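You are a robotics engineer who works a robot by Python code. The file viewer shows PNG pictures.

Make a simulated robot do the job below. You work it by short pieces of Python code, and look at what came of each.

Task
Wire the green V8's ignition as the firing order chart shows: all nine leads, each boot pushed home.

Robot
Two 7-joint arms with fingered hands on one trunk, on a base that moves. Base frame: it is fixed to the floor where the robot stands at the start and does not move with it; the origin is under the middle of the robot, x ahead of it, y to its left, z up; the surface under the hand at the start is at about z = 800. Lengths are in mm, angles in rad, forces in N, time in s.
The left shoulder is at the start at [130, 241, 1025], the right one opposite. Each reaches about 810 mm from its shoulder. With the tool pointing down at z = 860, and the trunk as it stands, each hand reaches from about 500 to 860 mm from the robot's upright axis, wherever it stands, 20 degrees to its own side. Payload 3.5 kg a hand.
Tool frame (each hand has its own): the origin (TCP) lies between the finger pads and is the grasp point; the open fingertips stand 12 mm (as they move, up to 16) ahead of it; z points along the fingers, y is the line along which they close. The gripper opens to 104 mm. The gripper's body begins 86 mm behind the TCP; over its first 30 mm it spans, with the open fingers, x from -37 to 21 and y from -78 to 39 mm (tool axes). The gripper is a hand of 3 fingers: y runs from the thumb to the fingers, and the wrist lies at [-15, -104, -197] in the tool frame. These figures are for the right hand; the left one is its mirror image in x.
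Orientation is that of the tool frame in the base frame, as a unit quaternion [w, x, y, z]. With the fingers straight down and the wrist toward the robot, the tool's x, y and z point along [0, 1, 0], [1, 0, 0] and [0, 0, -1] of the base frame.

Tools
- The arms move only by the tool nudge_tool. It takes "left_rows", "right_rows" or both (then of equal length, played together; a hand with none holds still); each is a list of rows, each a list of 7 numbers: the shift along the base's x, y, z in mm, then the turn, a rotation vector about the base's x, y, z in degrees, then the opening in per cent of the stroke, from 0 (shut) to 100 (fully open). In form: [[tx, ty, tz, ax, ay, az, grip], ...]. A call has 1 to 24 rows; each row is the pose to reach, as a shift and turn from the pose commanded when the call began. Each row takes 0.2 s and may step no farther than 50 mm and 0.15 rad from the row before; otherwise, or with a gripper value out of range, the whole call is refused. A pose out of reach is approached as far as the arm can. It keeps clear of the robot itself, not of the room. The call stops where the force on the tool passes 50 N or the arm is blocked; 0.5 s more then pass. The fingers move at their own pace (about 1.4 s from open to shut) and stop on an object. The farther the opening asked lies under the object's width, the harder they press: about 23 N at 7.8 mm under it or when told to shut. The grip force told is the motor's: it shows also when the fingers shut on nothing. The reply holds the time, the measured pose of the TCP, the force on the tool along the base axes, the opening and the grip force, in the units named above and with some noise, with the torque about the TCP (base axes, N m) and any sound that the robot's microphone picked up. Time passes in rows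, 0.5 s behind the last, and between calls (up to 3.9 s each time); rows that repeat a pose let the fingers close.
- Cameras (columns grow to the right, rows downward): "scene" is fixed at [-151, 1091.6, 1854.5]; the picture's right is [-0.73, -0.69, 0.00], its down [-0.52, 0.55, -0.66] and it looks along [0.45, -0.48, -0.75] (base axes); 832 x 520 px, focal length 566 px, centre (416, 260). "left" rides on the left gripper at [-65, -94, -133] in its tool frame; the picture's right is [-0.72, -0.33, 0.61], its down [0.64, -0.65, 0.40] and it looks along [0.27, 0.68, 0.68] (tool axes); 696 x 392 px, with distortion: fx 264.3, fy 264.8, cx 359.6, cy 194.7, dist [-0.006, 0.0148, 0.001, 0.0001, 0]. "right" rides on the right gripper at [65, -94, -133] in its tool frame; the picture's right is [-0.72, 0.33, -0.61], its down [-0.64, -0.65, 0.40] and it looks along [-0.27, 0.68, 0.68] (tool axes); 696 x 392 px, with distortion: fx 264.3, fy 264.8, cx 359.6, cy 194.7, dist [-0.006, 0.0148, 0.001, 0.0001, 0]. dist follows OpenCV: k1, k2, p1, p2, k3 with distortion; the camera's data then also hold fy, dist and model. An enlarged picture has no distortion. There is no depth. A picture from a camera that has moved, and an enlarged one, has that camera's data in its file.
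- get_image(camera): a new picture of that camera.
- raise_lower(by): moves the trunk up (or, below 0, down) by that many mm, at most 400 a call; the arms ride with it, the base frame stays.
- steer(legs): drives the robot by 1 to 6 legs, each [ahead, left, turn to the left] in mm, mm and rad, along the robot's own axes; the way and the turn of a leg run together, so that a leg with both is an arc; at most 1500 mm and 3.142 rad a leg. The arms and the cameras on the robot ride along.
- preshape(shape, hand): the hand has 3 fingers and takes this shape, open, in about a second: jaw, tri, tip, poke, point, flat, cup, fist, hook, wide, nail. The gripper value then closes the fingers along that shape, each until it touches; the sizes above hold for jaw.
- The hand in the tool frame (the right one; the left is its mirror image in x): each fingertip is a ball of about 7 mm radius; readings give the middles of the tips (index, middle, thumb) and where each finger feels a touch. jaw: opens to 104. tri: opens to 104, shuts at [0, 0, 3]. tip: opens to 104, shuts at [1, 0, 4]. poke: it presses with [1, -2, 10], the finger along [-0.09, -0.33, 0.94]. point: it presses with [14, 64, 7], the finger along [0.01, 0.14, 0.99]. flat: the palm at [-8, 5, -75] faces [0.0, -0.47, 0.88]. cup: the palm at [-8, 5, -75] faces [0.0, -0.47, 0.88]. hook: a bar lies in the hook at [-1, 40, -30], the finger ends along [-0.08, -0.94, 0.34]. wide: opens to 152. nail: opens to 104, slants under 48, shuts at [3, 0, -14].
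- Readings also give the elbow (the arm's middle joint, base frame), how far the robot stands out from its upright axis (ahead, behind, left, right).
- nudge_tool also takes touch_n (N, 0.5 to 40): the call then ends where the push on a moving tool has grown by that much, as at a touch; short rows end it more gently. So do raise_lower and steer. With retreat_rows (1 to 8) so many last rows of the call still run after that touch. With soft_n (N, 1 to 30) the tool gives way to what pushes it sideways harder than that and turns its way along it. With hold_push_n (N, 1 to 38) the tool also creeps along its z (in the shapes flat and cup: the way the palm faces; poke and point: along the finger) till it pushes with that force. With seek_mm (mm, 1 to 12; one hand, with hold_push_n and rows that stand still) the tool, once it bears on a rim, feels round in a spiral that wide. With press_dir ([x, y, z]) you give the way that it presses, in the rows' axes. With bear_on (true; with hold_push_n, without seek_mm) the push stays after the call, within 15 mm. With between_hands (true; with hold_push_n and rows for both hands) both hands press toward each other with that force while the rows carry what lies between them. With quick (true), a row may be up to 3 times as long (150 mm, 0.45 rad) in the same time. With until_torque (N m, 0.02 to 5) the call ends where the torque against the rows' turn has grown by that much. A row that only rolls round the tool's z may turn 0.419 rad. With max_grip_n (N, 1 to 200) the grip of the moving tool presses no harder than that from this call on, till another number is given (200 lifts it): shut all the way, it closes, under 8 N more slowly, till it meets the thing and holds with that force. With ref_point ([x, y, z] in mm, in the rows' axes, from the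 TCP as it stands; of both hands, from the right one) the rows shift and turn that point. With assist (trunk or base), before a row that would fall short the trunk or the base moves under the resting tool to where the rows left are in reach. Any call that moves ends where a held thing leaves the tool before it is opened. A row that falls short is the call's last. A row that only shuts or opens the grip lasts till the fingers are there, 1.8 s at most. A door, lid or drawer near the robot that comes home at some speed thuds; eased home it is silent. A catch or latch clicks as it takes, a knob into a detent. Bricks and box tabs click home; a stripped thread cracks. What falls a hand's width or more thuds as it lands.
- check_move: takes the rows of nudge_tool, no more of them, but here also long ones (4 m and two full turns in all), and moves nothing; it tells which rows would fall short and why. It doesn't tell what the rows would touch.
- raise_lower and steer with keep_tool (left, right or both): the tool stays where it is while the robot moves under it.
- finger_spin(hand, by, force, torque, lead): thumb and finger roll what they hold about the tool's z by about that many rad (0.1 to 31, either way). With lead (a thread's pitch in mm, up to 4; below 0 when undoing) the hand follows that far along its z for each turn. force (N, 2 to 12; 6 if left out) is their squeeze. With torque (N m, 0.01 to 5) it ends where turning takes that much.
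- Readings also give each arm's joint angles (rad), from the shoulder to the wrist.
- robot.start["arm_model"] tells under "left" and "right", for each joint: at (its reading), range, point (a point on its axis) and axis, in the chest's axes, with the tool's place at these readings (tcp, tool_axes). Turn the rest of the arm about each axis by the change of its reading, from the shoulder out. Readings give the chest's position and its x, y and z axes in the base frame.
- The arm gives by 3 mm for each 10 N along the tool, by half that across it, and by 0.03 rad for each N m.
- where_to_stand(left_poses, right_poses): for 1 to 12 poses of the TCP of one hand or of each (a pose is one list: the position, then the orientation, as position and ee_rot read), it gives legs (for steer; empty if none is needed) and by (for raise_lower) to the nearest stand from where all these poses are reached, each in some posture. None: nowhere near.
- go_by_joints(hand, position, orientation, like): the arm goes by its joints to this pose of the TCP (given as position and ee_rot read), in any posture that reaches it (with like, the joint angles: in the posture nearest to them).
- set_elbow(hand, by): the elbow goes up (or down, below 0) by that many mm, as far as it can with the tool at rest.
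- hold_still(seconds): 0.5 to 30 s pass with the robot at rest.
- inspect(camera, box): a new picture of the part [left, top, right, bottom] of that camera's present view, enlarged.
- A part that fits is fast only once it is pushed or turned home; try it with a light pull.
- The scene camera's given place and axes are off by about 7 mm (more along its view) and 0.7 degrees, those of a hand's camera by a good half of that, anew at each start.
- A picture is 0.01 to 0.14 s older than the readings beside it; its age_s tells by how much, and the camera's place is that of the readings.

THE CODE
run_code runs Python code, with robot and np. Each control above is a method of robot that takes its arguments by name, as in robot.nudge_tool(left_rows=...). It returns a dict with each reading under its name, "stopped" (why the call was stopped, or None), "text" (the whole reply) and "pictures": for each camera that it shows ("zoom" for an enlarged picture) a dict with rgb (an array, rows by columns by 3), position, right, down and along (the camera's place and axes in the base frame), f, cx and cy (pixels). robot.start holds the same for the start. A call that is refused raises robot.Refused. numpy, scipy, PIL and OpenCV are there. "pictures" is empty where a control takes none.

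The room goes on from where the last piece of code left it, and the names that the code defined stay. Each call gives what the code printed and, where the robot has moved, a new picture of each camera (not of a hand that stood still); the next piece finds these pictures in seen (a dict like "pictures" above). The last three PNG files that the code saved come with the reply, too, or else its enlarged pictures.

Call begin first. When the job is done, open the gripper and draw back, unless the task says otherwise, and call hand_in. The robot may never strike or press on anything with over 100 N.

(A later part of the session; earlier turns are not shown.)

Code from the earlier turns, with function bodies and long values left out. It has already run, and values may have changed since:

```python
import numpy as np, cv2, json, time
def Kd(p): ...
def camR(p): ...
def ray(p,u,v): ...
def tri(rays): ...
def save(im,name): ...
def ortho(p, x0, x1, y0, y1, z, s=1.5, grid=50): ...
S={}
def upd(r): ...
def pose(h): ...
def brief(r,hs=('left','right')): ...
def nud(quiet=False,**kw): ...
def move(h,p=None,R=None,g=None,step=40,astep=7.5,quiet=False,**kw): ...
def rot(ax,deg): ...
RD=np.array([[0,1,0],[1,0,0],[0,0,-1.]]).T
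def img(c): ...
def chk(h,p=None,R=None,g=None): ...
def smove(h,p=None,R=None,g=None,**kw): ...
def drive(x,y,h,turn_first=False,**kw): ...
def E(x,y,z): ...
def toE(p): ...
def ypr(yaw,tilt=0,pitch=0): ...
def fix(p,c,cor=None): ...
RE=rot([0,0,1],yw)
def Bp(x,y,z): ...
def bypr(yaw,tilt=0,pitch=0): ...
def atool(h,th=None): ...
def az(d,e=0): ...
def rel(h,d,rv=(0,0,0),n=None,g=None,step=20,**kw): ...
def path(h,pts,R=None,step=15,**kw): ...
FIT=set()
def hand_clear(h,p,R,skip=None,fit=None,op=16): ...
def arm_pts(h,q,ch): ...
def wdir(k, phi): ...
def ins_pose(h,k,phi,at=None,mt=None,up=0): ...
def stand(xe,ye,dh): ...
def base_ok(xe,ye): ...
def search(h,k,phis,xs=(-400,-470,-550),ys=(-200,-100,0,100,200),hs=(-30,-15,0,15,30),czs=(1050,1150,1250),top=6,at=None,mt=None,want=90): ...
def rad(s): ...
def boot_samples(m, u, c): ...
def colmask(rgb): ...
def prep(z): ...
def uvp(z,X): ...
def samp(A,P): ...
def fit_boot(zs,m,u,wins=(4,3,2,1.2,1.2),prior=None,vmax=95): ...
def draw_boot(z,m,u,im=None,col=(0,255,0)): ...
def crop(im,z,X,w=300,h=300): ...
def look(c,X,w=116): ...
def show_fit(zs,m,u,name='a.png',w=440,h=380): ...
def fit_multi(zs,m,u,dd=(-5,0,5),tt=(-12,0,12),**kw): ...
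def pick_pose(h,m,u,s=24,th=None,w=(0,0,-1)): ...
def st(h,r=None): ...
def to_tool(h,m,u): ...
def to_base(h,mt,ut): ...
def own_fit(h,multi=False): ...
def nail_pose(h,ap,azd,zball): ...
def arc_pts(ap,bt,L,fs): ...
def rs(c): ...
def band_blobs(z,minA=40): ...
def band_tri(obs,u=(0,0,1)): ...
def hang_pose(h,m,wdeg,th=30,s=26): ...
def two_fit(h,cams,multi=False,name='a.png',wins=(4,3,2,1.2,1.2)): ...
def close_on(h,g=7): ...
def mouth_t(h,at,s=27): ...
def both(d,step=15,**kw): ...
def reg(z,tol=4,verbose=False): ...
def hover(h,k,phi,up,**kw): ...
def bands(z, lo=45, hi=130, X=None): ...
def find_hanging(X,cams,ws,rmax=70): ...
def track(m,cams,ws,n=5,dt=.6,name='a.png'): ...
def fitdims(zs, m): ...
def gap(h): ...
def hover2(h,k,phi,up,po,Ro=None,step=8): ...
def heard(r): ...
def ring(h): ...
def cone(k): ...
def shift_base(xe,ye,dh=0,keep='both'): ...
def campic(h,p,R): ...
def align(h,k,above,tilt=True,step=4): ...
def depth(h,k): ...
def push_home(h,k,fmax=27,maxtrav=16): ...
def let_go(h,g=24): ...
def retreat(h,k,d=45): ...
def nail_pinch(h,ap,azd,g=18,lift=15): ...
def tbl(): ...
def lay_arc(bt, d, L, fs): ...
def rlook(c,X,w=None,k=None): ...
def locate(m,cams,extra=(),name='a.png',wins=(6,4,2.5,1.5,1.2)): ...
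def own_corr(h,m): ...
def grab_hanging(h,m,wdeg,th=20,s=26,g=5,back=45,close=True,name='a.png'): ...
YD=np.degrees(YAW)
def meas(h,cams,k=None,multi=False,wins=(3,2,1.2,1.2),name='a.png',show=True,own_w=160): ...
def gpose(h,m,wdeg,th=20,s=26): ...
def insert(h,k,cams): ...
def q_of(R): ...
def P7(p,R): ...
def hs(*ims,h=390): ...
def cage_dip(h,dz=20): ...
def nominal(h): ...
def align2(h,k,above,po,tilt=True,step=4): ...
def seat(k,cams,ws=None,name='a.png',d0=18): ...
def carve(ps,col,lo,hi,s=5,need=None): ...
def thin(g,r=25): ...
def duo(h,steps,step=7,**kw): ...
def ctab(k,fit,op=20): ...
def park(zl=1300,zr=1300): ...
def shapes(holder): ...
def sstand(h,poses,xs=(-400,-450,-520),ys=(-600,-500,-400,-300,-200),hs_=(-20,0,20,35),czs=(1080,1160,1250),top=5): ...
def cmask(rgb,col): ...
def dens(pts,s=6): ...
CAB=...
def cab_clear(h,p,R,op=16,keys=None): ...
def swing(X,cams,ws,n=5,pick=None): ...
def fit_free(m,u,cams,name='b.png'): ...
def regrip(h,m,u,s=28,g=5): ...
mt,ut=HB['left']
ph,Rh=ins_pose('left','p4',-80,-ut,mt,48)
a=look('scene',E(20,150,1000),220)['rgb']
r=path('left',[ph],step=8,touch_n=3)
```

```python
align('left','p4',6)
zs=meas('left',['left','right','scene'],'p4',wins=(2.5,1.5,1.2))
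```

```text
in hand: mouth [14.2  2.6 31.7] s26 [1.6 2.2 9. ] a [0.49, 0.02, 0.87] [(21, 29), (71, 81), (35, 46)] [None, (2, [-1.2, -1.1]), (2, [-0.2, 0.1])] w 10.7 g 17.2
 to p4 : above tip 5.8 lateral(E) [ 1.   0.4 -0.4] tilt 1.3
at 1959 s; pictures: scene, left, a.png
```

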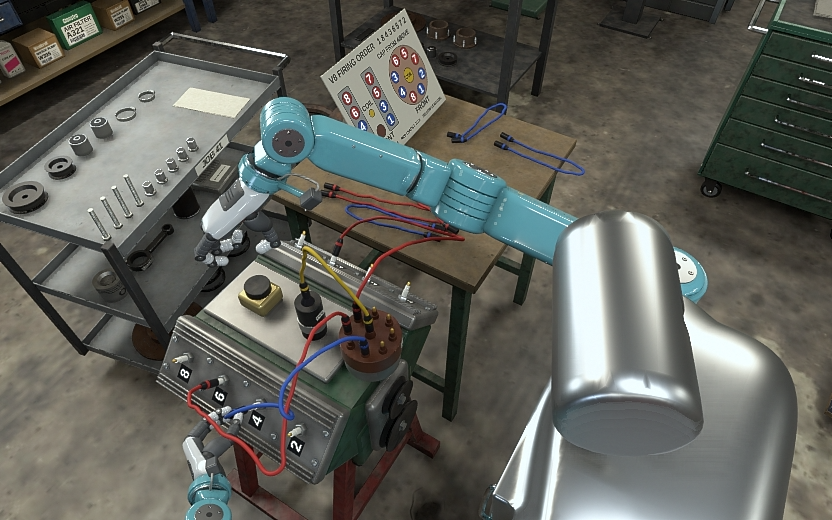

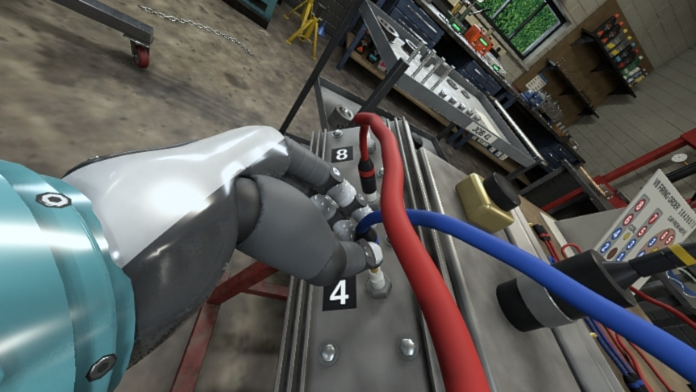

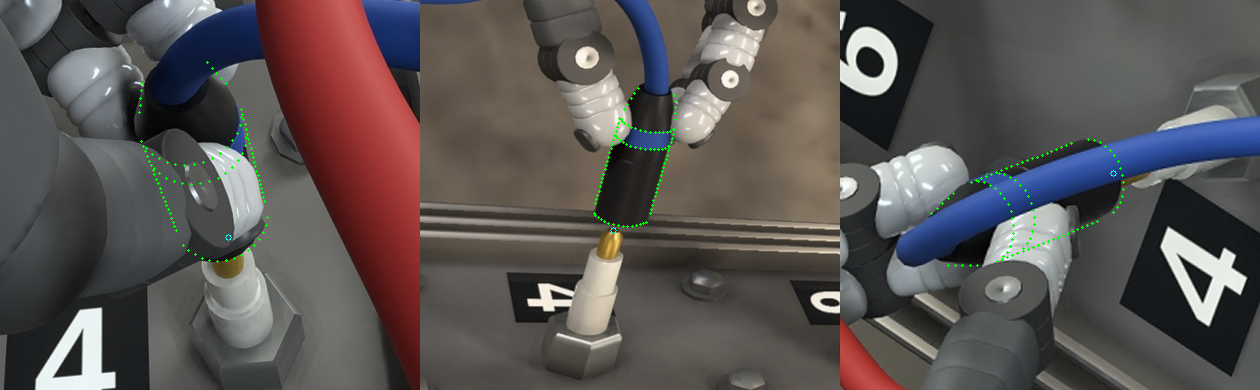

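```python
align('left','p4',4,tilt=False)
ok=insert('left','p4',['right','scene'])
```

```text
stop=stopped in row 10 (left hand): the force on the tool changed by as much as was asked; the commanded pose now lies on the row's line, as far along as the tool got | l p=[405.3, 976.5, 866.6] F=[-0.4, 0.2, 0.1] w=11.4 g=18.0 || left joints allow a turn about the tool's z of: [0.698, -1.396] / stopped in row 10 (left hand): the force on the tool changed by as much as was asked; the commanded pose now lies on the row's line, as far along as the tool got
first stop at depth 8.8 True
  depth~9.1 F=5.1 side=0.4 w=10.4 g=22 
  depth~9.4 F=10.9 side=0.8 w=10.4 g=22 
  depth~9.2 F=12.8 side=1.2 w=10.5 g=22 
  depth~9.8 F=15.7 side=1.0 w=10.9 g=22 
  depth~11.0 F=19.0 side=1.6 w=10.9 g=22 
  depth~18.6 F=10.8 side=1.4 w=10.9 g=21 
  depth~19.4 F=14.2 side=2.0 w=10.5 g=22 
  depth~22.6 F=13.4 side=3.1 w=10.4 g=22 
  depth~24.0 F=13.4 side=1.6 w=11.1 g=22 ['heard: snap']
  depth~24.5 F=13.4 side=3.7 w=11.4 g=22 
  depth~25.1 F=17.1 side=3.8 w=11.5 g=22 
  snapped True F after easing [-2.2, 7.9, 1.9]
at 1977 s; pictures: scene, left, a.png
```

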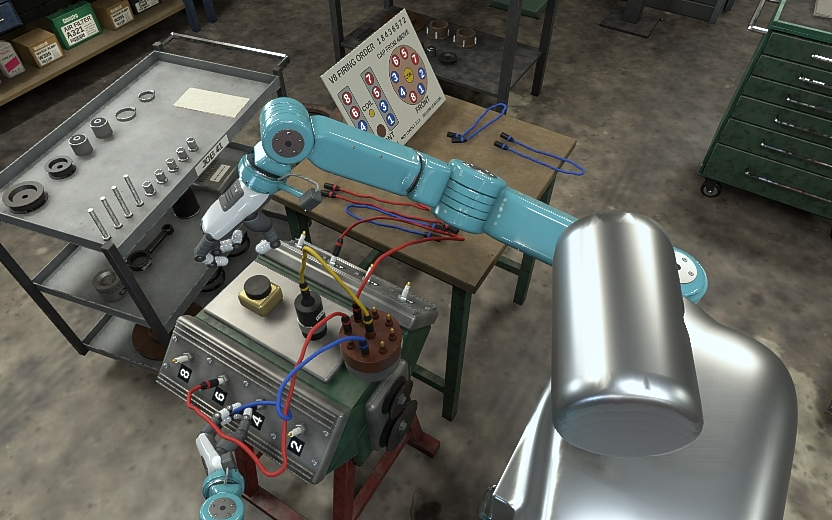

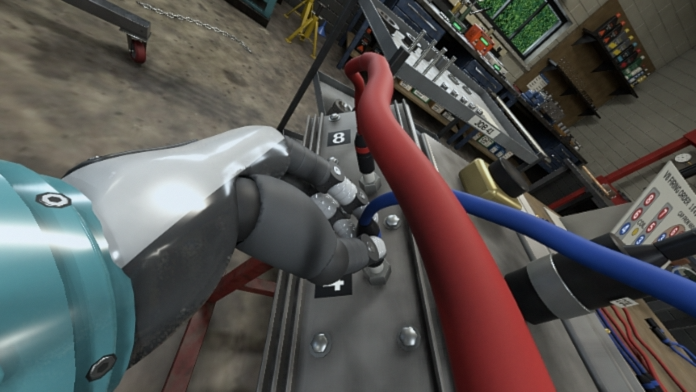

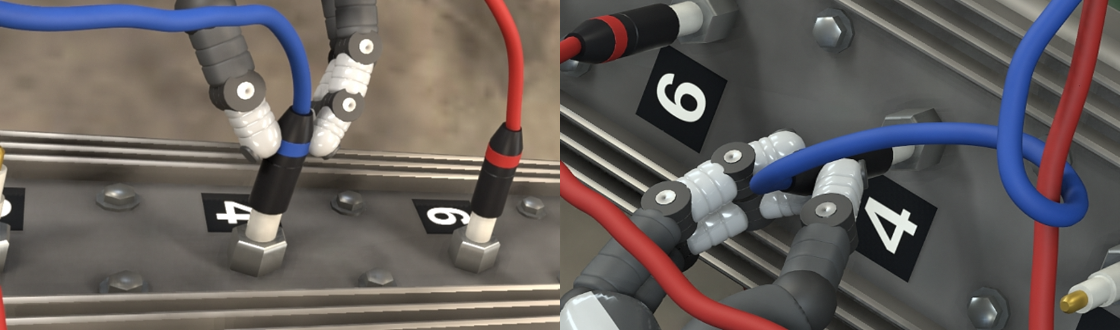

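```python
let_go('left');FIT.add('p4')
retreat('left','p4')
seat('p4',['right','scene'],{'scene':70},name='b.png');seat('p6',['right','scene'],{'scene':70},name='c.png')
p=pose('left')[0];print(toE(p))
r=path('left',[p+RE@[-10,60,0],E(60,400,920)],step=15,touch_n=4,quiet=True)
```

```text
p4 depth 20.2 lateral [-0. -0.  0.] tilt 1.0 [(77, 94), (60, 67)]
p6 depth 19.8 lateral [-0.6 -0.1  0.1] tilt 1.4 [(82, 90), (77, 91)]
[132.2 269.2 861.1]
at 1989 s; pictures: scene, left, b.png, c.png
```

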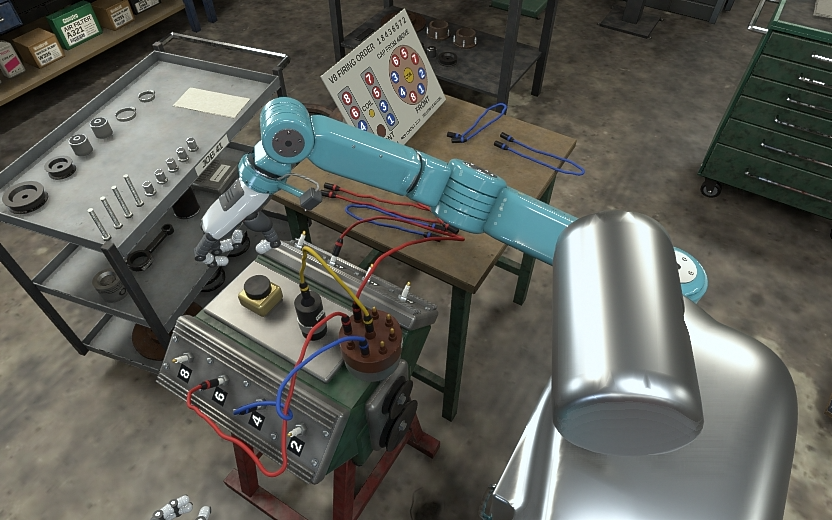

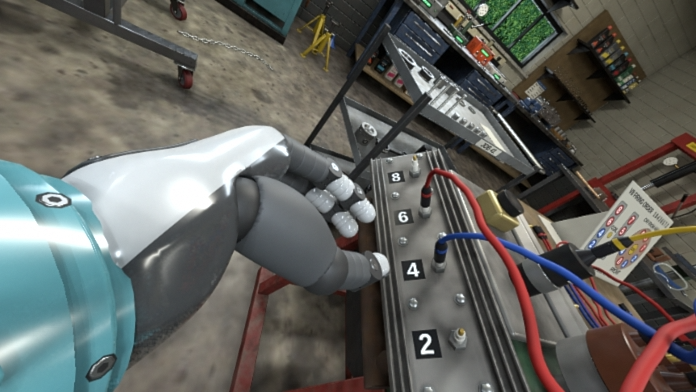

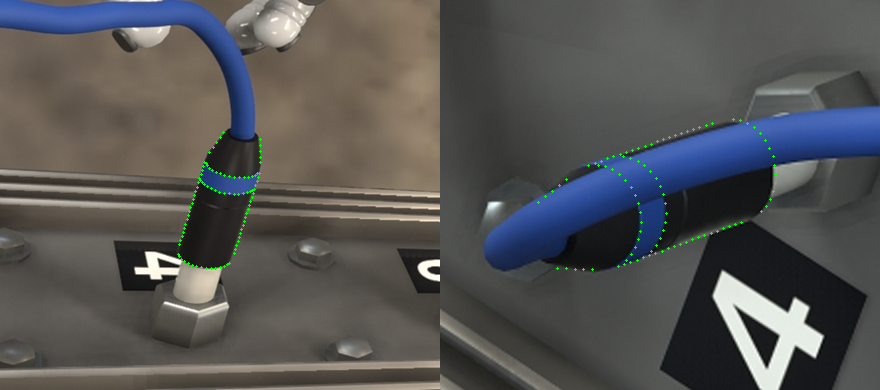

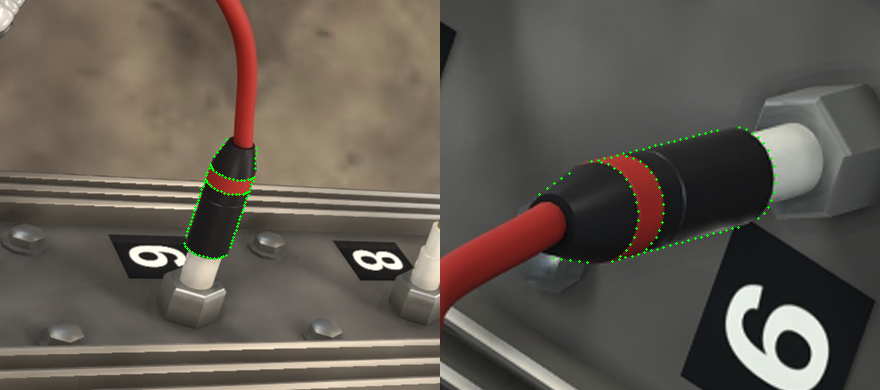

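```python
VW=[fix(img(c),c) for c in ('scene','left','right')]
g4=carve(VW,'b',(-60,20,860),(200,320,1150),s=5,need=3)
print([(np.round(a).astype(int).tolist(),int(n)) for a,n in thin(g4,25)])
def ctab(k,fit,op=18,s=30,up=2,hands=('right','left')):
    for h,phis in (('right',range(30,181,15)),('left',range(-30,-181,-15))):
        if h not in hands: continue
        at=atool(h,np.radians(20));mt=np.array([0,1,3.])+at*s;o=[]
        for phi in phis:
            p,R=ins_pose(h,k,phi,at,mt,up);c=cab_clear(h,p,R,op)
            o.append('%d:%.0f%s/%d%s'%((phi,)+hand_clear(h,p,R,k,fit=fit,op=op)+c[:2]))
        print(k,h,' '.join(o))
CAB['4']=dens([(-16,40,1000),(-14,52,1020),(-5,90,1035),(15,150,1040),(10,200,1035)])
for k in ('c2','c3','c7','c1','c8'): ctab(k,FIT)
```

```text
[([1, 222, 1005], 14), ([18, 222, 1025], 3), ([29, 216, 987], 36), ([32, 214, 970], 18), ([30, 193, 1024], 5), ([30, 160, 1020], 1), ([56, 215, 975], 27), ([77, 222, 962], 24), ([95, 231, 947], 27), ([112, 243, 930], 7), ([124, 239, 915], 25), ([137, 233, 891], 24), ([144, 221, 867], 9), ([144, 232, 876], 8)]
c2 right 30:11c1/295 45:10c1/215 60:11c1/155 75:12c7/115 90:10c7/05 105:7c7/-85 120:5c7/-95 135:4cC/-95 150:2cC/-15 165:0cC/4y 180:-9cC/-4y
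c2 left -30:0cC/4y -45:-9cC/-2y -60:-12cC/-6y -75:-2cC/-9y -90:7c5/-8y -105:5c5/-45 -120:5c7/-95 -135:6c7/-105 -150:9c7/-105 -165:3cC/-23y -180:-1cC/-45y
c3 right 30:-2c6/-10y 45:-1c6/-124 60:-8c6/-114 75:-15c6/-11y 90:-7c6/-17y 105:0c4/-19y 120:4cC/-17y 135:-1cC/-17y 150:-1cC/-13y 165:4cC/-11y 180:5c6/-56
c3 left -30:4cC/-44 -45:4c4/-86 -60:-1c4/-96 -75:-4c4/-84 -90:-3c4/-124 -105:0c4/-104 -120:-2c6/-84 -135:-1c6/-76 -150:-8c6/-46 -165:-15c6/-136 -180:-7c6/-126
c7 right 30:4cC/-35 45:10cC/-95 60:11c5/-85 75:7c5/-35 90:4c5/05 105:0c5/-55 120:-2c5/-95 135:-1c5/-65 150:-8c5/-25 165:-15c5/-125 180:-7c5/-125
c7 left -30:-2c5/-35 -45:-1c5/-75 -60:-8c5/-85 -75:-15c5/-14y -90:-7c5/-18y -105:1c5/-17y -120:3cC/-18y -135:-1cC/-20y -150:-1cC/-23y -165:4cC/-30y -180:5c5/-28y
c1 right 30:12c2/33y 45:10c2/27y 60:7c2/21y 75:5c2/15y 90:5cC/9y 105:2cC/5y 120:0cC/5y 135:-9cC/-2y 150:-12cC/-10y 165:-2cC/-2y 180:7c4/3y
c1 left -30:5c8/15y -45:5cC/74 -60:2cC/34 -75:0cC/5y -90:-9cC/-2y -105:-12cC/-8y -120:-2cC/-5y -135:9cC/3y -150:7c2/4y -165:5c2/4y -180:6c2/-14y
c8 right 30:5c1/15y 45:5cC/9y 60:2cC/5y 75:0cC/5y 90:-9cC/-2y 105:-12cC/-6y 120:-2c4/-10y 135:-1c4/-4y 150:-8c4/-1y 165:-15c4/-54 180:-7c4/-64
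c8 left -30:-2c4/-14 -45:-1c4/-24 -60:-8c4/-24 -75:-15c4/-84 -90:-7c4/-14 -105:1c4/5y -120:0cC/5y -135:-9cC/-2y -150:-12cC/-9y -165:-1cC/-1y -180:5c4/04
at 1989 s; pictures: none, as the robot has not moved
```

```python
CAB['4']=dens([(-16,40,1000),(-14,52,1020),(-5,90,1035),(20,160,1035),(18,215,1025),(0,222,1003),(30,215,980),(77,222,962),(112,240,930),(135,238,895),(144,232,868)])
path('left',[E(40,440,1000),E(20,450,1130)],ypr(-10),step=25,quiet=True)
r=upd(robot.raise_lower(by=float(1330-S['chest position'][2])));brief(r)
park()
drive(*stand(-520,100,0));drive(*stand(-520,-380,0))
X=np.array([760,310,820.])
zs=[look(c,X,w) for c,w in (('scene',90),('left',200),('right',130))]
save(hs(*[z['rgb'] for z in zs],h=330),'a.png')
```

```text
stop=None | l p=[240.6, 1163.5, 1235.0] F=[0.5, 0.1, -0.2] w=23.7 g=0.0 | r p=[419.7, 866.2, 1302.7] F=[0.5, 0.3, 0.8] w=42.5 g=0.0
[ 1.5  1.  -0.8  2.   1.2 -1.9  0.9] [ 1.6  0.9 -1.   2.   1.3 -1.8  1. ]
stop=None | l p=[163.6, 1068.9, 1301.3] F=[-0.1, -1.0, 0.5] w=23.7 g=0.1 | r p=[280.1, 562.1, 1301.1] F=[-0.8, -0.3, 0.0] w=42.5 g=0.1
base [-212.3, 705.5, 0.224]
stop=None | l p=[268.7, 604.7, 1299.6] F=[-0.4, 0.1, 0.0] w=23.7 g=0.2 | r p=[390.0, 99.3, 1299.9] F=[-0.7, 0.2, 0.5] w=42.5 g=0.1
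base [-105.8, 238.8, 0.233]
at 2002 s; pictures: scene, right, left, a.png
```

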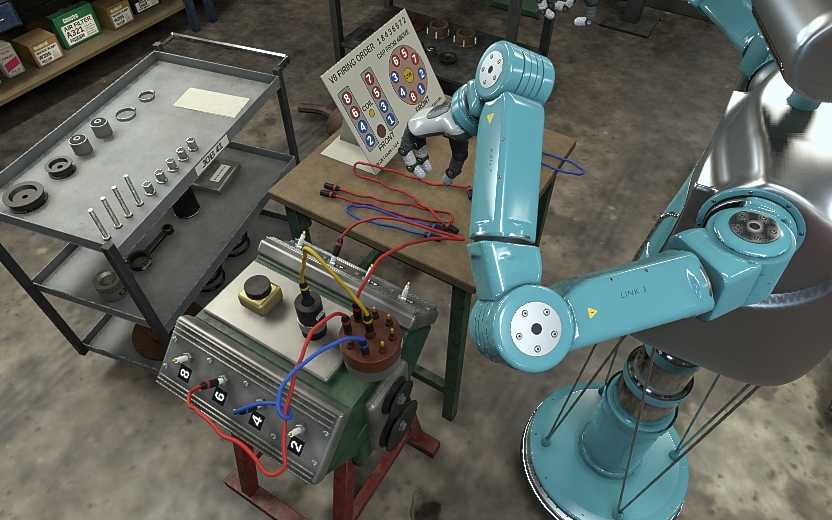

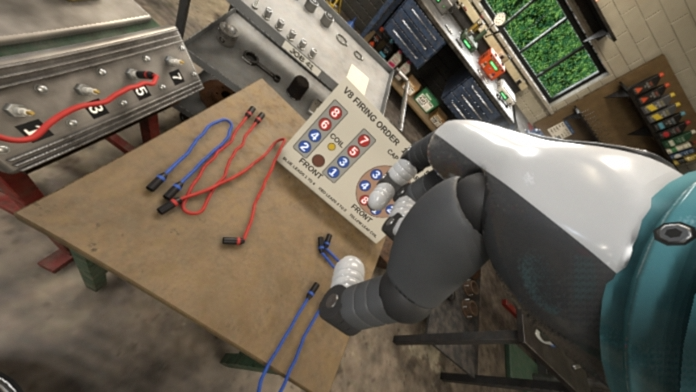

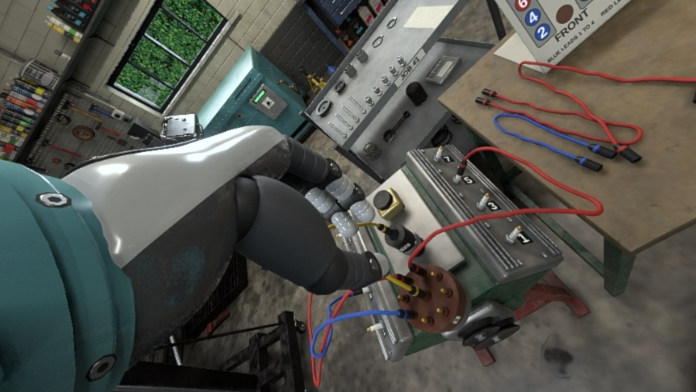

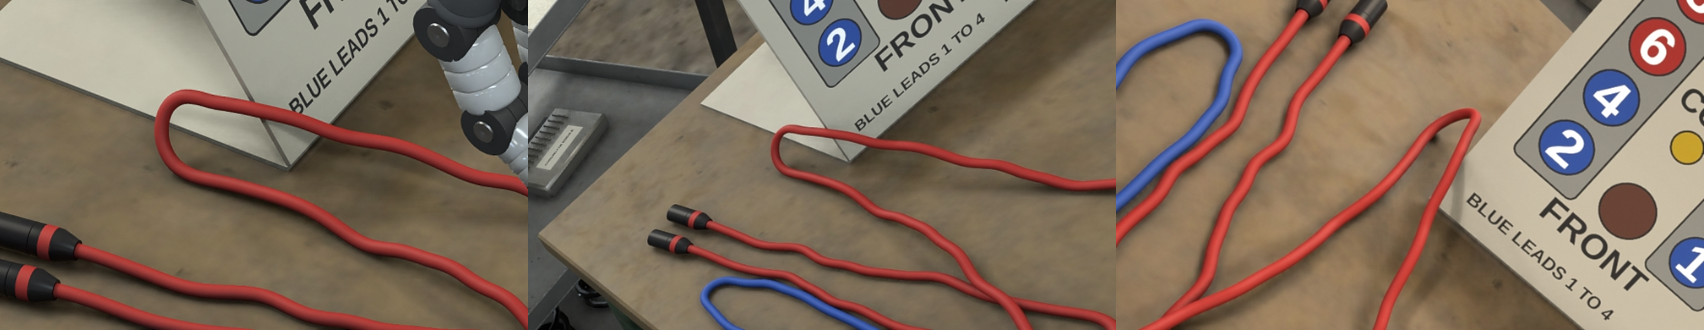

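```python
def carveB(ps,col,lo,hi,s=3,need=None):
    g=np.stack(np.meshgrid(*[np.arange(a,b+1,s) for a,b in zip(lo,hi)],indexing='ij'),-1).reshape(-1,3).astype(float);cnt=np.zeros(len(g),int)
    for p in ps:
        m=cmask(p['rgb'],col);Xc=(g-np.array(p['position']))@camR(p);K,d=Kd(p);zc=np.maximum(Xc[:,2],1e-3);a=Xc[:,0]/zc;b=Xc[:,1]/zc;r2=np.minimum(a*a+b*b,9);f=1+d[0]*r2+d[1]*r2*r2
        u=(K[0,0]*a*f+K[0,2]);v=(K[1,1]*b*f+K[1,2]);H,W=m.shape
        ok=(u>=0)&(u<W)&(v>=0)&(v<H);cnt+=ok&m[np.clip(v,0,H-1).astype(int),np.clip(u,0,W-1).astype(int)]
    return g[cnt>=(need or len(ps))]
X=np.array([720,280,820.])
zs=[look(c,X,w) for c,w in (('scene',130),('left',240),('right',170))]
g=carveB(zs,'r',(600,190,798),(850,345,860),s=2)
print([(np.round(a).astype(int).tolist(),int(n)) for a,n in thin(g,20) if n>3])
```

```text
[([606, 296, 810], 191), ([604, 301, 829], 36), ([616, 202, 803], 68), ([620, 311, 802], 46), ([628, 292, 812], 72), ([633, 213, 803], 79), ([636, 325, 802], 54), ([648, 222, 807], 78), ([647, 293, 812], 77), ([652, 337, 802], 54), ([664, 229, 810], 49), ([667, 295, 809], 64), ([666, 343, 801], 25), ([675, 238, 815], 62), ([687, 299, 805], 58), ([689, 245, 816], 68), ([704, 254, 822], 83), ([706, 304, 802], 68), ([712, 294, 859], 8), ([720, 262, 825], 84), ([724, 305, 804], 83), ([733, 301, 858], 14), ([736, 272, 826], 80), ([742, 309, 805], 61), ([750, 280, 829], 85), ([751, 308, 858], 40), ([759, 313, 804], 66), ([768, 289, 831], 85), ([768, 313, 855], 59), ([776, 319, 803], 55), ([785, 298, 833], 75), ([787, 317, 848], 70), ([793, 325, 802], 62), ([803, 311, 835], 105), ([810, 328, 808], 110), ([816, 319, 828], 102), ([823, 320, 818], 84)]
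at 2002 s; pictures: 2347_zoom.png, 2349_zoom.png, 2351_zoom.png
```

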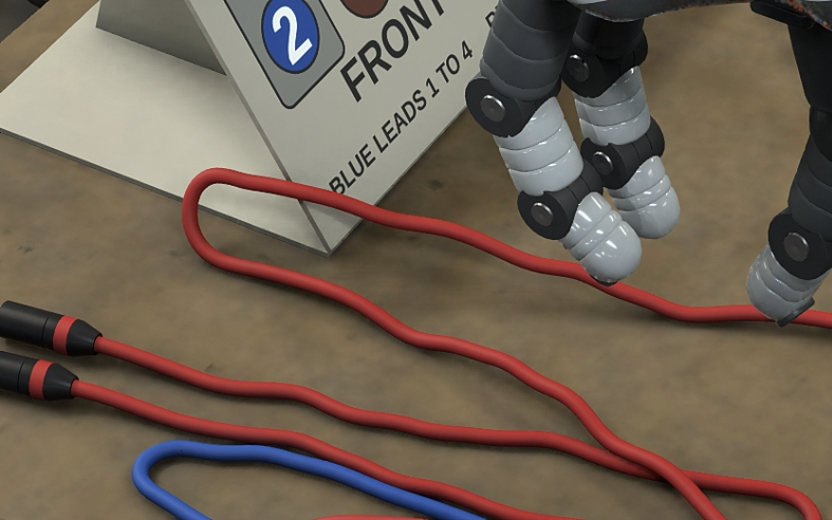

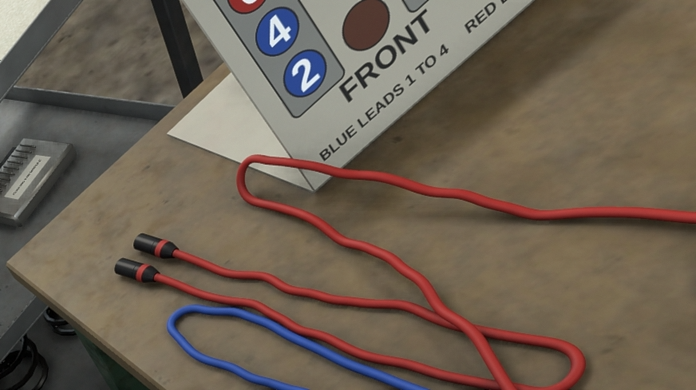

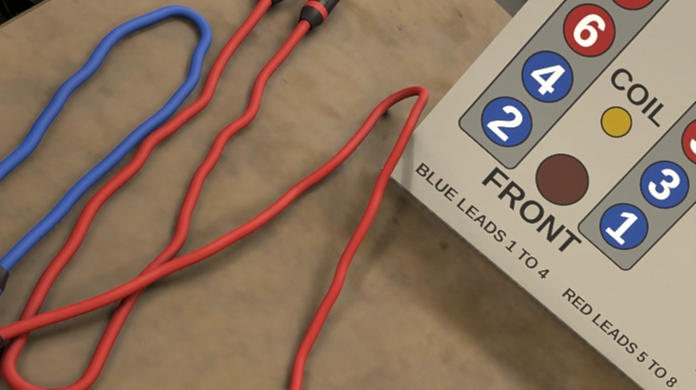

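```python
for a_ in (115,95):
    pn,Rn=nail_pose('right',[712,258],a_,817)
    print(a_);o=sstand('right',[(pn,Rn),(np.array([600,200,1150.]),rot([0,0,1],80)@RD)],xs=(-400,),ys=(-700,-600,-500,-400),hs_=(20,35,50),czs=(1080,1160,1230),top=4)
```

```text
115
(0.43, -400, -600, 35, 1160, [1.1, 0.6, -0.7, 0.8, 1.5, -1.3, -1.3], (142.2, 'table'))
(0.42, -400, -600, 50, 1230, [0.7, 0.9, -0.5, 0.8, 1.6, -1.2, -1.5], (142.2, 'table'))
(0.39, -400, -700, 50, 1160, [1.0, 0.9, -0.6, 1.0, 1.6, -1.2, -1.1], (142.2, 'table'))
(0.39, -400, -500, 35, 1160, [1.0, 0.9, -0.6, 0.9, 1.6, -1.4, -1.4], (142.2, 'table'))
95
(0.59, -400, -600, 35, 1230, [1.0, 0.5, -0.7, 0.7, 1.4, -1.0, -1.1], (142.2, 'table'))
(0.56, -400, -500, 35, 1230, [0.8, 0.8, -0.6, 0.8, 1.5, -1.1, -1.2], (142.2, 'table'))
(0.53, -400, -700, 50, 1230, [0.8, 0.8, -0.6, 0.9, 1.5, -0.9, -0.9], (142.2, 'table'))
(0.47, -400, -700, 35, 1160, [1.2, 0.5, -0.8, 0.8, 1.3, -1.1, -0.8], (142.2, 'table'))
at 2002 s; pictures: none, as the robot has not moved
```

```python
drive(*stand(-403,-570,35))
r=upd(robot.raise_lower(by=float(1195-S['chest position'][2])));brief(r)
print(toE(pose('left')[0]),toE(S['left_elbow']))
pn,Rn=nail_pose('right',[710,257],105,817)
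smove('right',pn+[-30,-20,150],Rn,g=16,step=30,quiet=True)
smove('right',pn+[0,0,45],Rn,step=15,quiet=True)
zs=[look(c,[710,257,822],w) for c,w in (('right',200),('scene',70))]
save(np.hstack([ortho(z,660,760,210,310,823,4,10) for z in zs]),'a.png')
```

```text
stop=None | l p=[144.6, 594.2, 1300.0] F=[0.4, 0.1, -1.4] w=23.7 g=0.0 | r p=[531.5, 246.5, 1299.3] F=[-0.1, 0.8, 0.1] w=42.5 g=0.1
base [46.0, 79.9, 0.838]
stop=None | l p=[144.8, 593.6, 1170.0] F=[0.0, 0.1, -0.2] w=23.7 g=0.1 | r p=[530.6, 246.7, 1169.4] F=[0.4, -0.2, -0.5] w=42.5 g=0.1
[-195.5  -86.1 1170. ] [-460.1  -30.9 1169.9]
at 2012 s; pictures: scene, right, left, a.png
```

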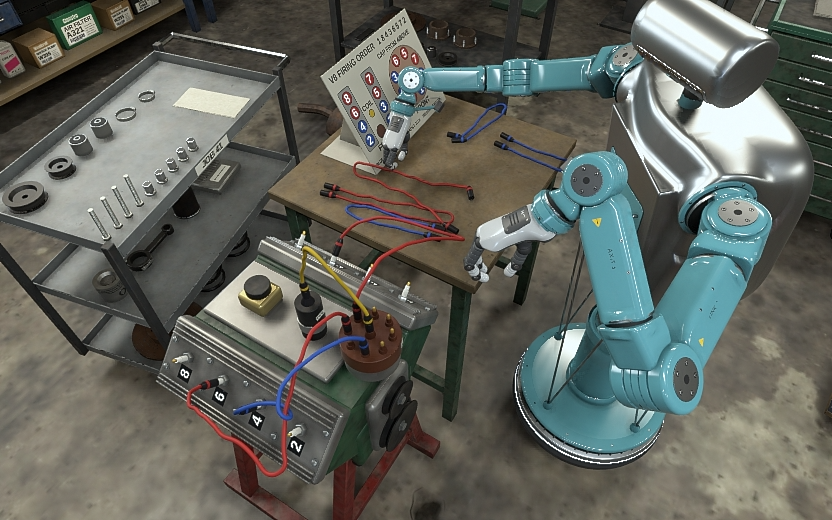

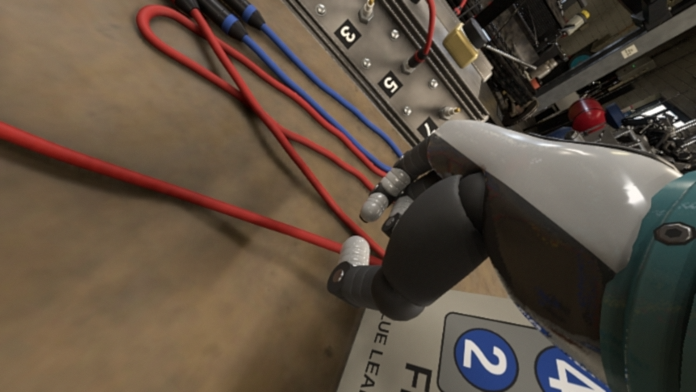

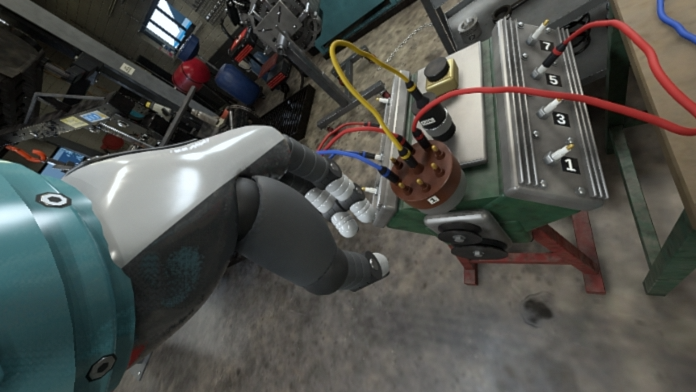

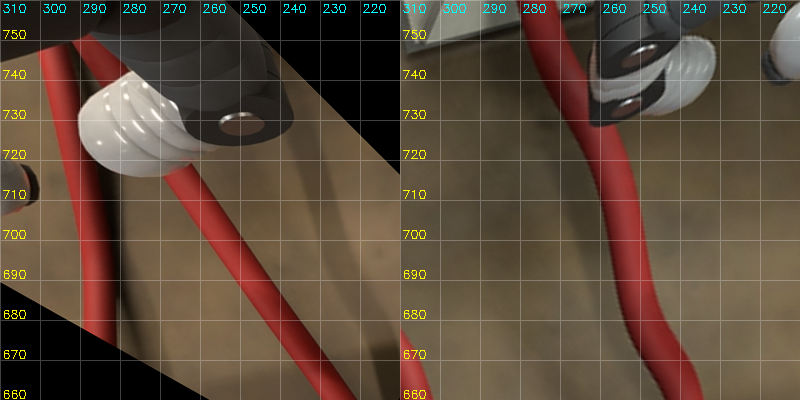

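```python
pn,Rn=nail_pose('right',[710,258],105,819)
r=move('right',pn,Rn,step=5,touch_n=2.5);st('right',r)
nud(quiet=True,right_rows=[[0,0,0,0,0,0,g] for g in (10,6,3,0,0,0,0)],max_grip_n=8)
r=rel('right',[-15,-5,20],step=5);st('right',r)
b=look('right',pose('right')[0]+[0,0,16],180)['rgb'];c=look('scene',pose('right')[0],70)['rgb']
save(hs(b,c,h=330),'a.png')
```

```text
stop=None | r p=[712.9, 260.1, 803.3] F=[-0.7, -0.2, 0.8] w=16.8 g=0.1 || right joints allow a turn about the tool's z of: [2.967, -0.175]
 tips [[3.2, 16.3, -14.2], [-8.8, -4.3, -47.3], [2.5, -16.7, -14.7]] touch None
stop=None | r p=[697.1, 254.9, 823.3] F=[0.9, 0.7, -0.2] w=3.8 g=8.3 || right joints allow a turn about the tool's z of: [3.142, -0.349]
 tips [[4.7, 8.2, -14.7], [-8.6, -2.6, -58.0], [2.2, -10.7, -16.4]] touch None
at 2020 s; pictures: scene, right, a.png
```

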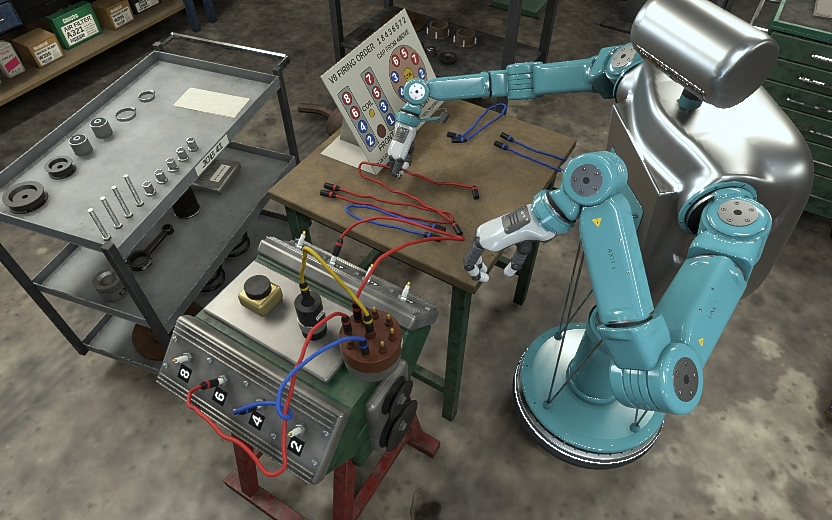

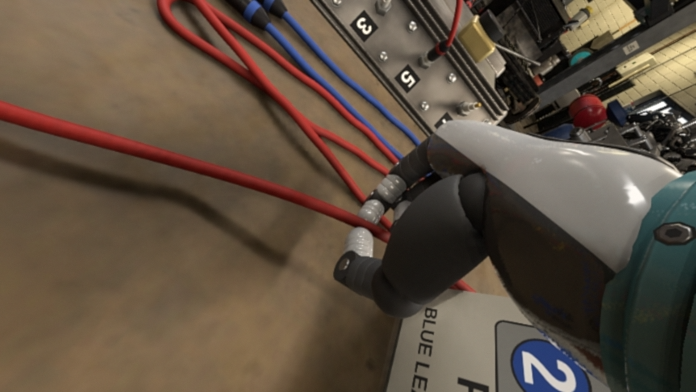

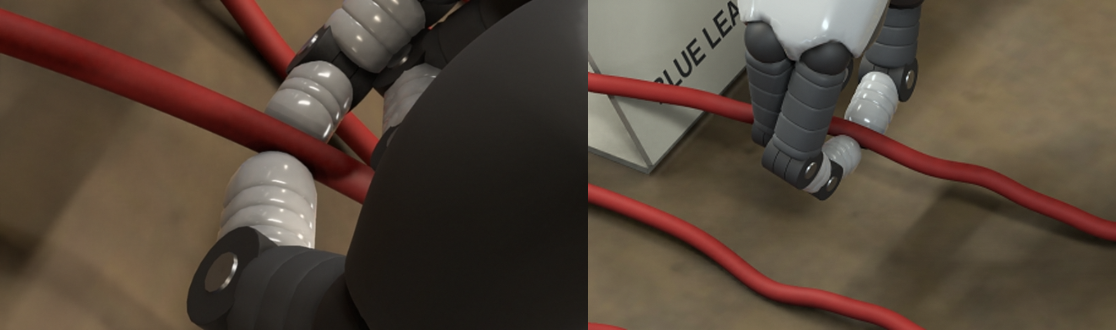

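```python
r=path('right',[[665,240,900],[625,220,1000]],rot([0,0,1],90)@RD,step=10,touch_n=4)
a=look('scene',[620,220,900],220)['rgb']
r=upd(robot.raise_lower(by=100));brief(r)
r=path('right',[[585,190,1200],[575,150,1290]],rot([0,0,1],75)@RD,step=10,touch_n=4)
upd(robot.hold_still(seconds=3))
b=look('scene',[580,160,1050],300)['rgb']
save(hs(a,b),'a.png')
```

```text
stop=None | r p=[627.8, 220.3, 1001.0] F=[0.3, 0.5, -1.0] w=3.8 g=8.0 || right joints allow a turn about the tool's z of: [3.142, -2.618]
stop=None | l p=[145.1, 594.5, 1266.7] F=[0.4, 0.1, 0.0] w=23.7 g=0.0 | r p=[627.0, 220.4, 1099.1] F=[-0.5, -0.1, -0.1] w=3.8 g=7.5
stop=None | r p=[574.6, 149.7, 1289.5] F=[-0.4, 0.4, -0.2] w=3.8 g=8.0 || right joints allow a turn about the tool's z of: [2.793, -1.92]
at 2042 s; pictures: scene, right, left, a.png
```

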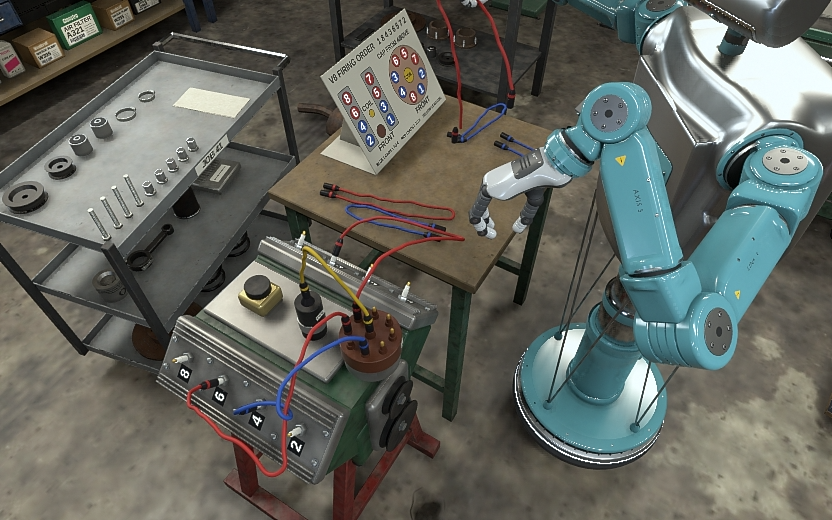

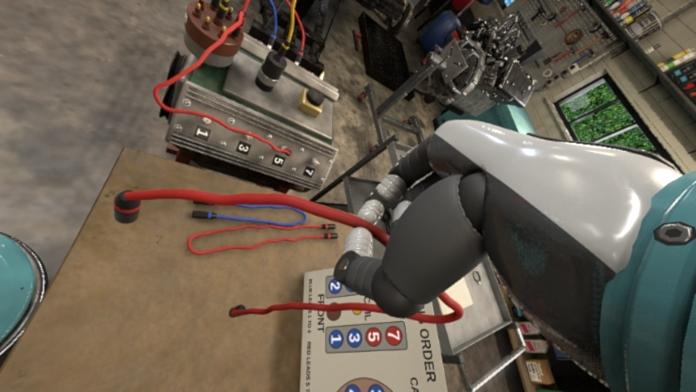

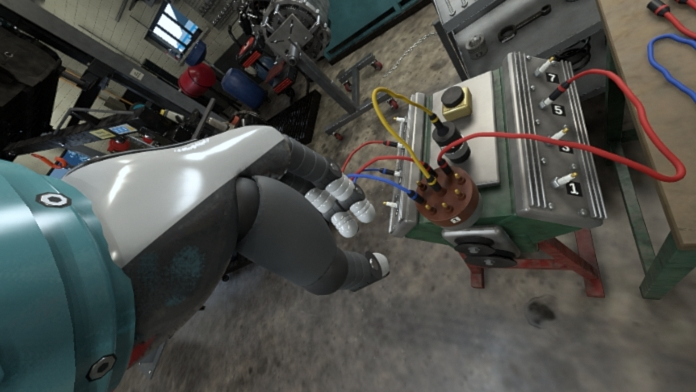

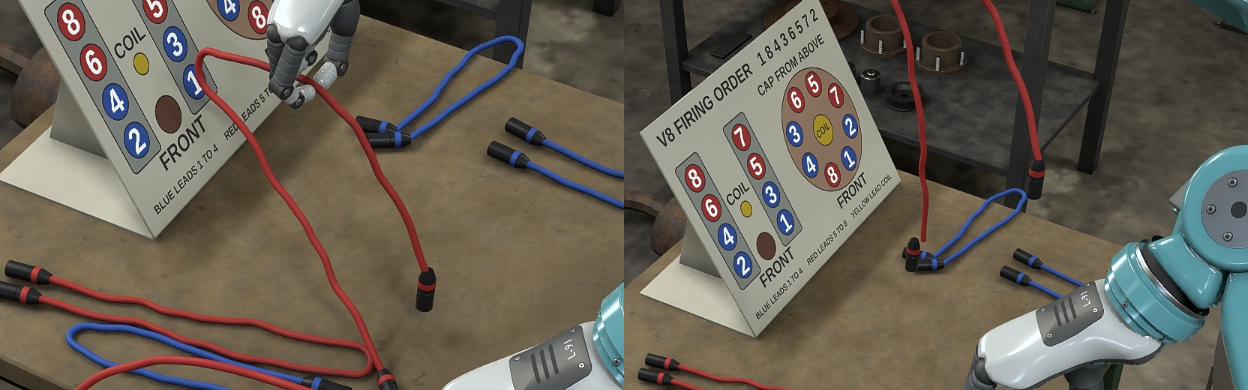

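```python
upd(robot.hold_still(seconds=15))
pS,pR=fix(img('scene'),'scene'),fix(img('right'),'right')
p,R=pose('right')
for nm,a,b in (('short',(511,98),(127,207)),('long',(458,137),(236,312))):
    X,e=tri([ray(pS,*a),ray(pR,*b)])
    zs,out=find_hanging(X,['scene','right'],[90,160])
    print(nm,X.round(),np.round(e,1),[(m.round(1),((m-p)@R).round(),round(e,1)) for m,e in out])
z=look('right',p+[0,0,16],200);save(z['rgb'],'a.png');print(S['right_grip_width'])
```

```text
short [ 439.  170. 1143.] [0.8 0.8] [(array([ 439.3,  171.6, 1122. ]), array([137., -13., 167.]), 0.5)]
long [604. 145. 940.] [2.4 2.4] [(array([600.8, 147.8, 924.1]), array([-25.,   5., 366.]), 0.7)]
3.8
at 2061 s; pictures: scene, a.png
```

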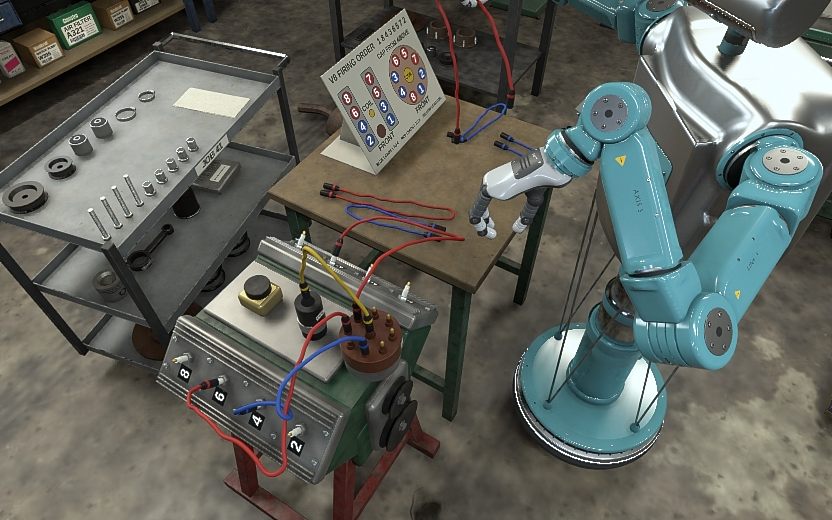

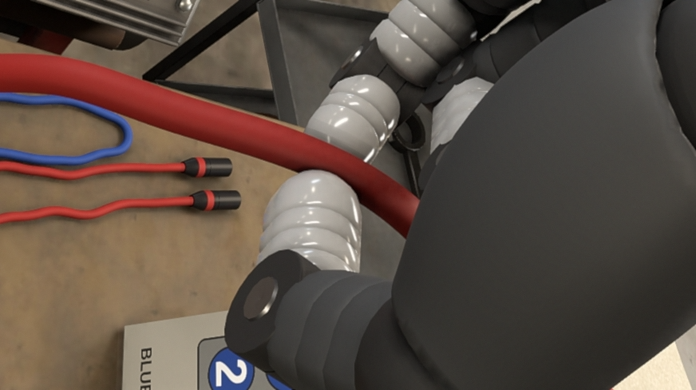

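```python
r=upd(robot.raise_lower(by=float(1340-S['chest position'][2])));brief(r)
path('right',[Bp(500,-130,1440)],bypr(10),step=12,quiet=True);print(S['right_grip_width'])
drive(*stand(-660,-570,35));drive(*stand(-660,-570,0))
print(S['right_grip_width'])
smove('left',Bp(430,370,1250),bypr(0),step=30,quiet=True)
drive(*stand(-660,20,0));drive(*stand(-580,20,0))
print(S['right_grip_width'])
smove('right',E(-105,45,1385),ypr(-12),step=10,quiet=True)
m0=E(-110,20,1019);W=YD-100
pg,Rg=gpose('left',m0,W)
print(np.round(S['left_joint angles'],2),np.round(S['right_joint angles'],2),chk('left',pg,Rg))
upd(robot.hold_still(seconds=25))
```

```text
stop=None | l p=[144.4, 594.5, 1314.4] F=[0.7, 0.6, 0.2] w=23.7 g=0.0 | r p=[575.0, 148.7, 1338.4] F=[0.2, 0.3, 0.1] w=3.8 g=8.2
3.8
stop=None | l p=[-110.0, 534.5, 1315.3] F=[-0.1, 0.2, 0.6] w=23.7 g=0.1 | r p=[221.9, 307.5, 1439.2] F=[-1.0, 1.3, -0.3] w=3.8 g=7.9
base [-203.7, 16.9, 0.845]
stop=None | l p=[173.6, 386.3, 1314.6] F=[-0.3, -0.4, 1.1] w=23.7 g=0.0 | r p=[309.4, 8.2, 1440.1] F=[-0.2, -0.3, -1.4] w=3.8 g=8.0
base [-209.8, 23.0, 0.22]
3.8
stop=None | l p=[-4.4, 1060.9, 1249.3] F=[0.3, 0.1, 0.6] w=23.7 g=0.1 | r p=[183.7, 592.9, 1439.3] F=[0.6, -0.1, -1.4] w=3.8 g=7.8
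base [-336.4, 600.0, 0.232]
stop=None | l p=[85.5, 1071.0, 1249.7] F=[0.8, -0.1, -0.4] w=23.7 g=0.1 | r p=[268.5, 601.2, 1439.2] F=[-0.8, -0.6, -0.5] w=4.3 g=8.1
base [-246.0, 615.7, 0.221]
4.3
[ 1.   1.3 -0.5  2.1  1.3 -1.6  0.6] [ 2.2  0.1 -1.5  1.3  1.4 -1.8  1.4] (True, 'every row is in reach\nleft fingertips at the last pose, as now bent (base frame): [[225.0, 707.0, 1047.0], [224.0, 724.0, 1041.0], [185.0, 714.0, 1045.0]]')
at 2109 s; pictures: scene, right, left
```

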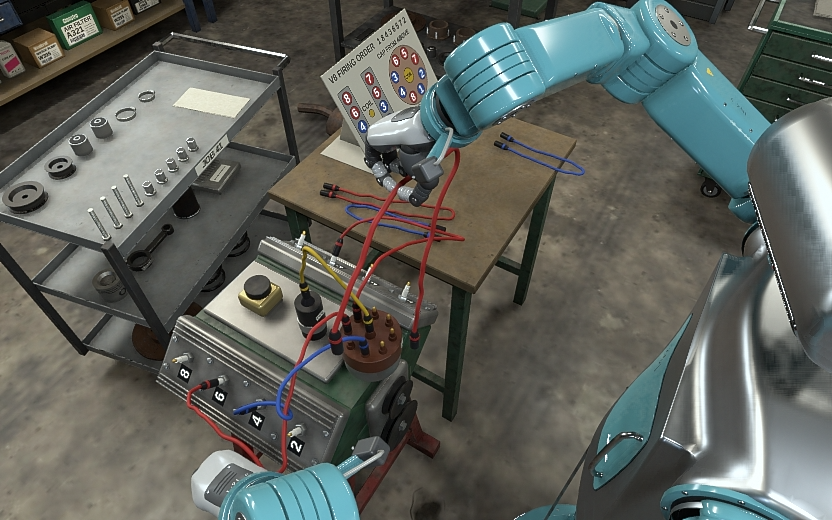

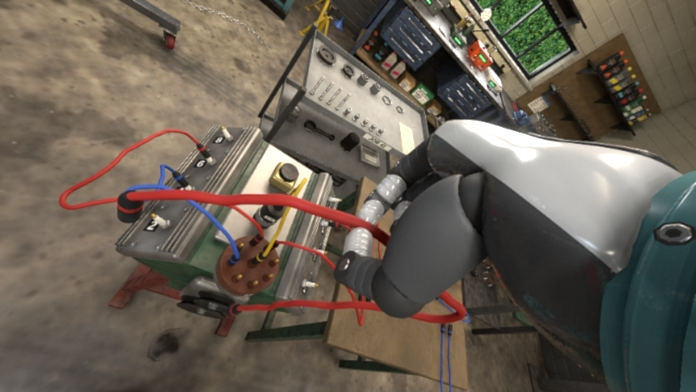

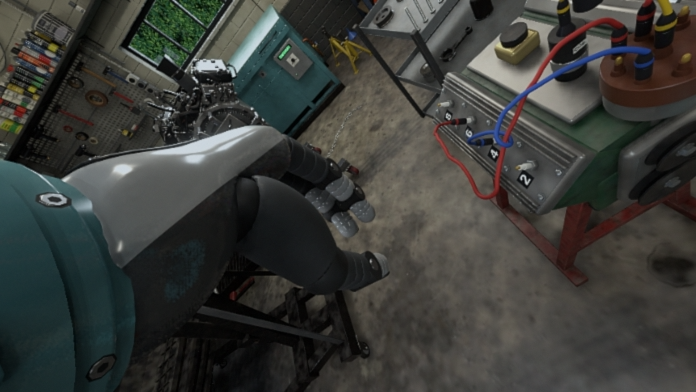

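```python
r=path('left',[E(-175,310,1120),E(-160,200,1065),pg-az(W)*100+RE@[-25,0,12]],Rg,step=20,quiet=True)
nud(quiet=True,left_rows=[[0,0,0,0,0,0,36]]*2)
upd(robot.hold_still(seconds=15))
m,sp=swing(m0,['left','scene'],[200,90],n=4)
m,zz=locate(m,['left','right','scene'],wins=(5,3,1.5,1.2),name='a.png')
```

```text
[-106.8   13.9 1018.2]
   [-107.    14.1 1018.5]
   [-107.9   15.8 1020.6]
   [-108.    16.2 1021.6]
centre [-107.4   15.  1019.9] span [1.7 1.9 3.4]
boot [-108.6   15.6 1020.6] [0.02, 0.0, 1.0] [(79, 89), (42, 70), (71, 86)] [(4, [1.2, 0.3]), (2, [-2.1, -1.1]), (3, [-0.2, -0.0])]
at 2132 s; pictures: scene, left, a.png
```

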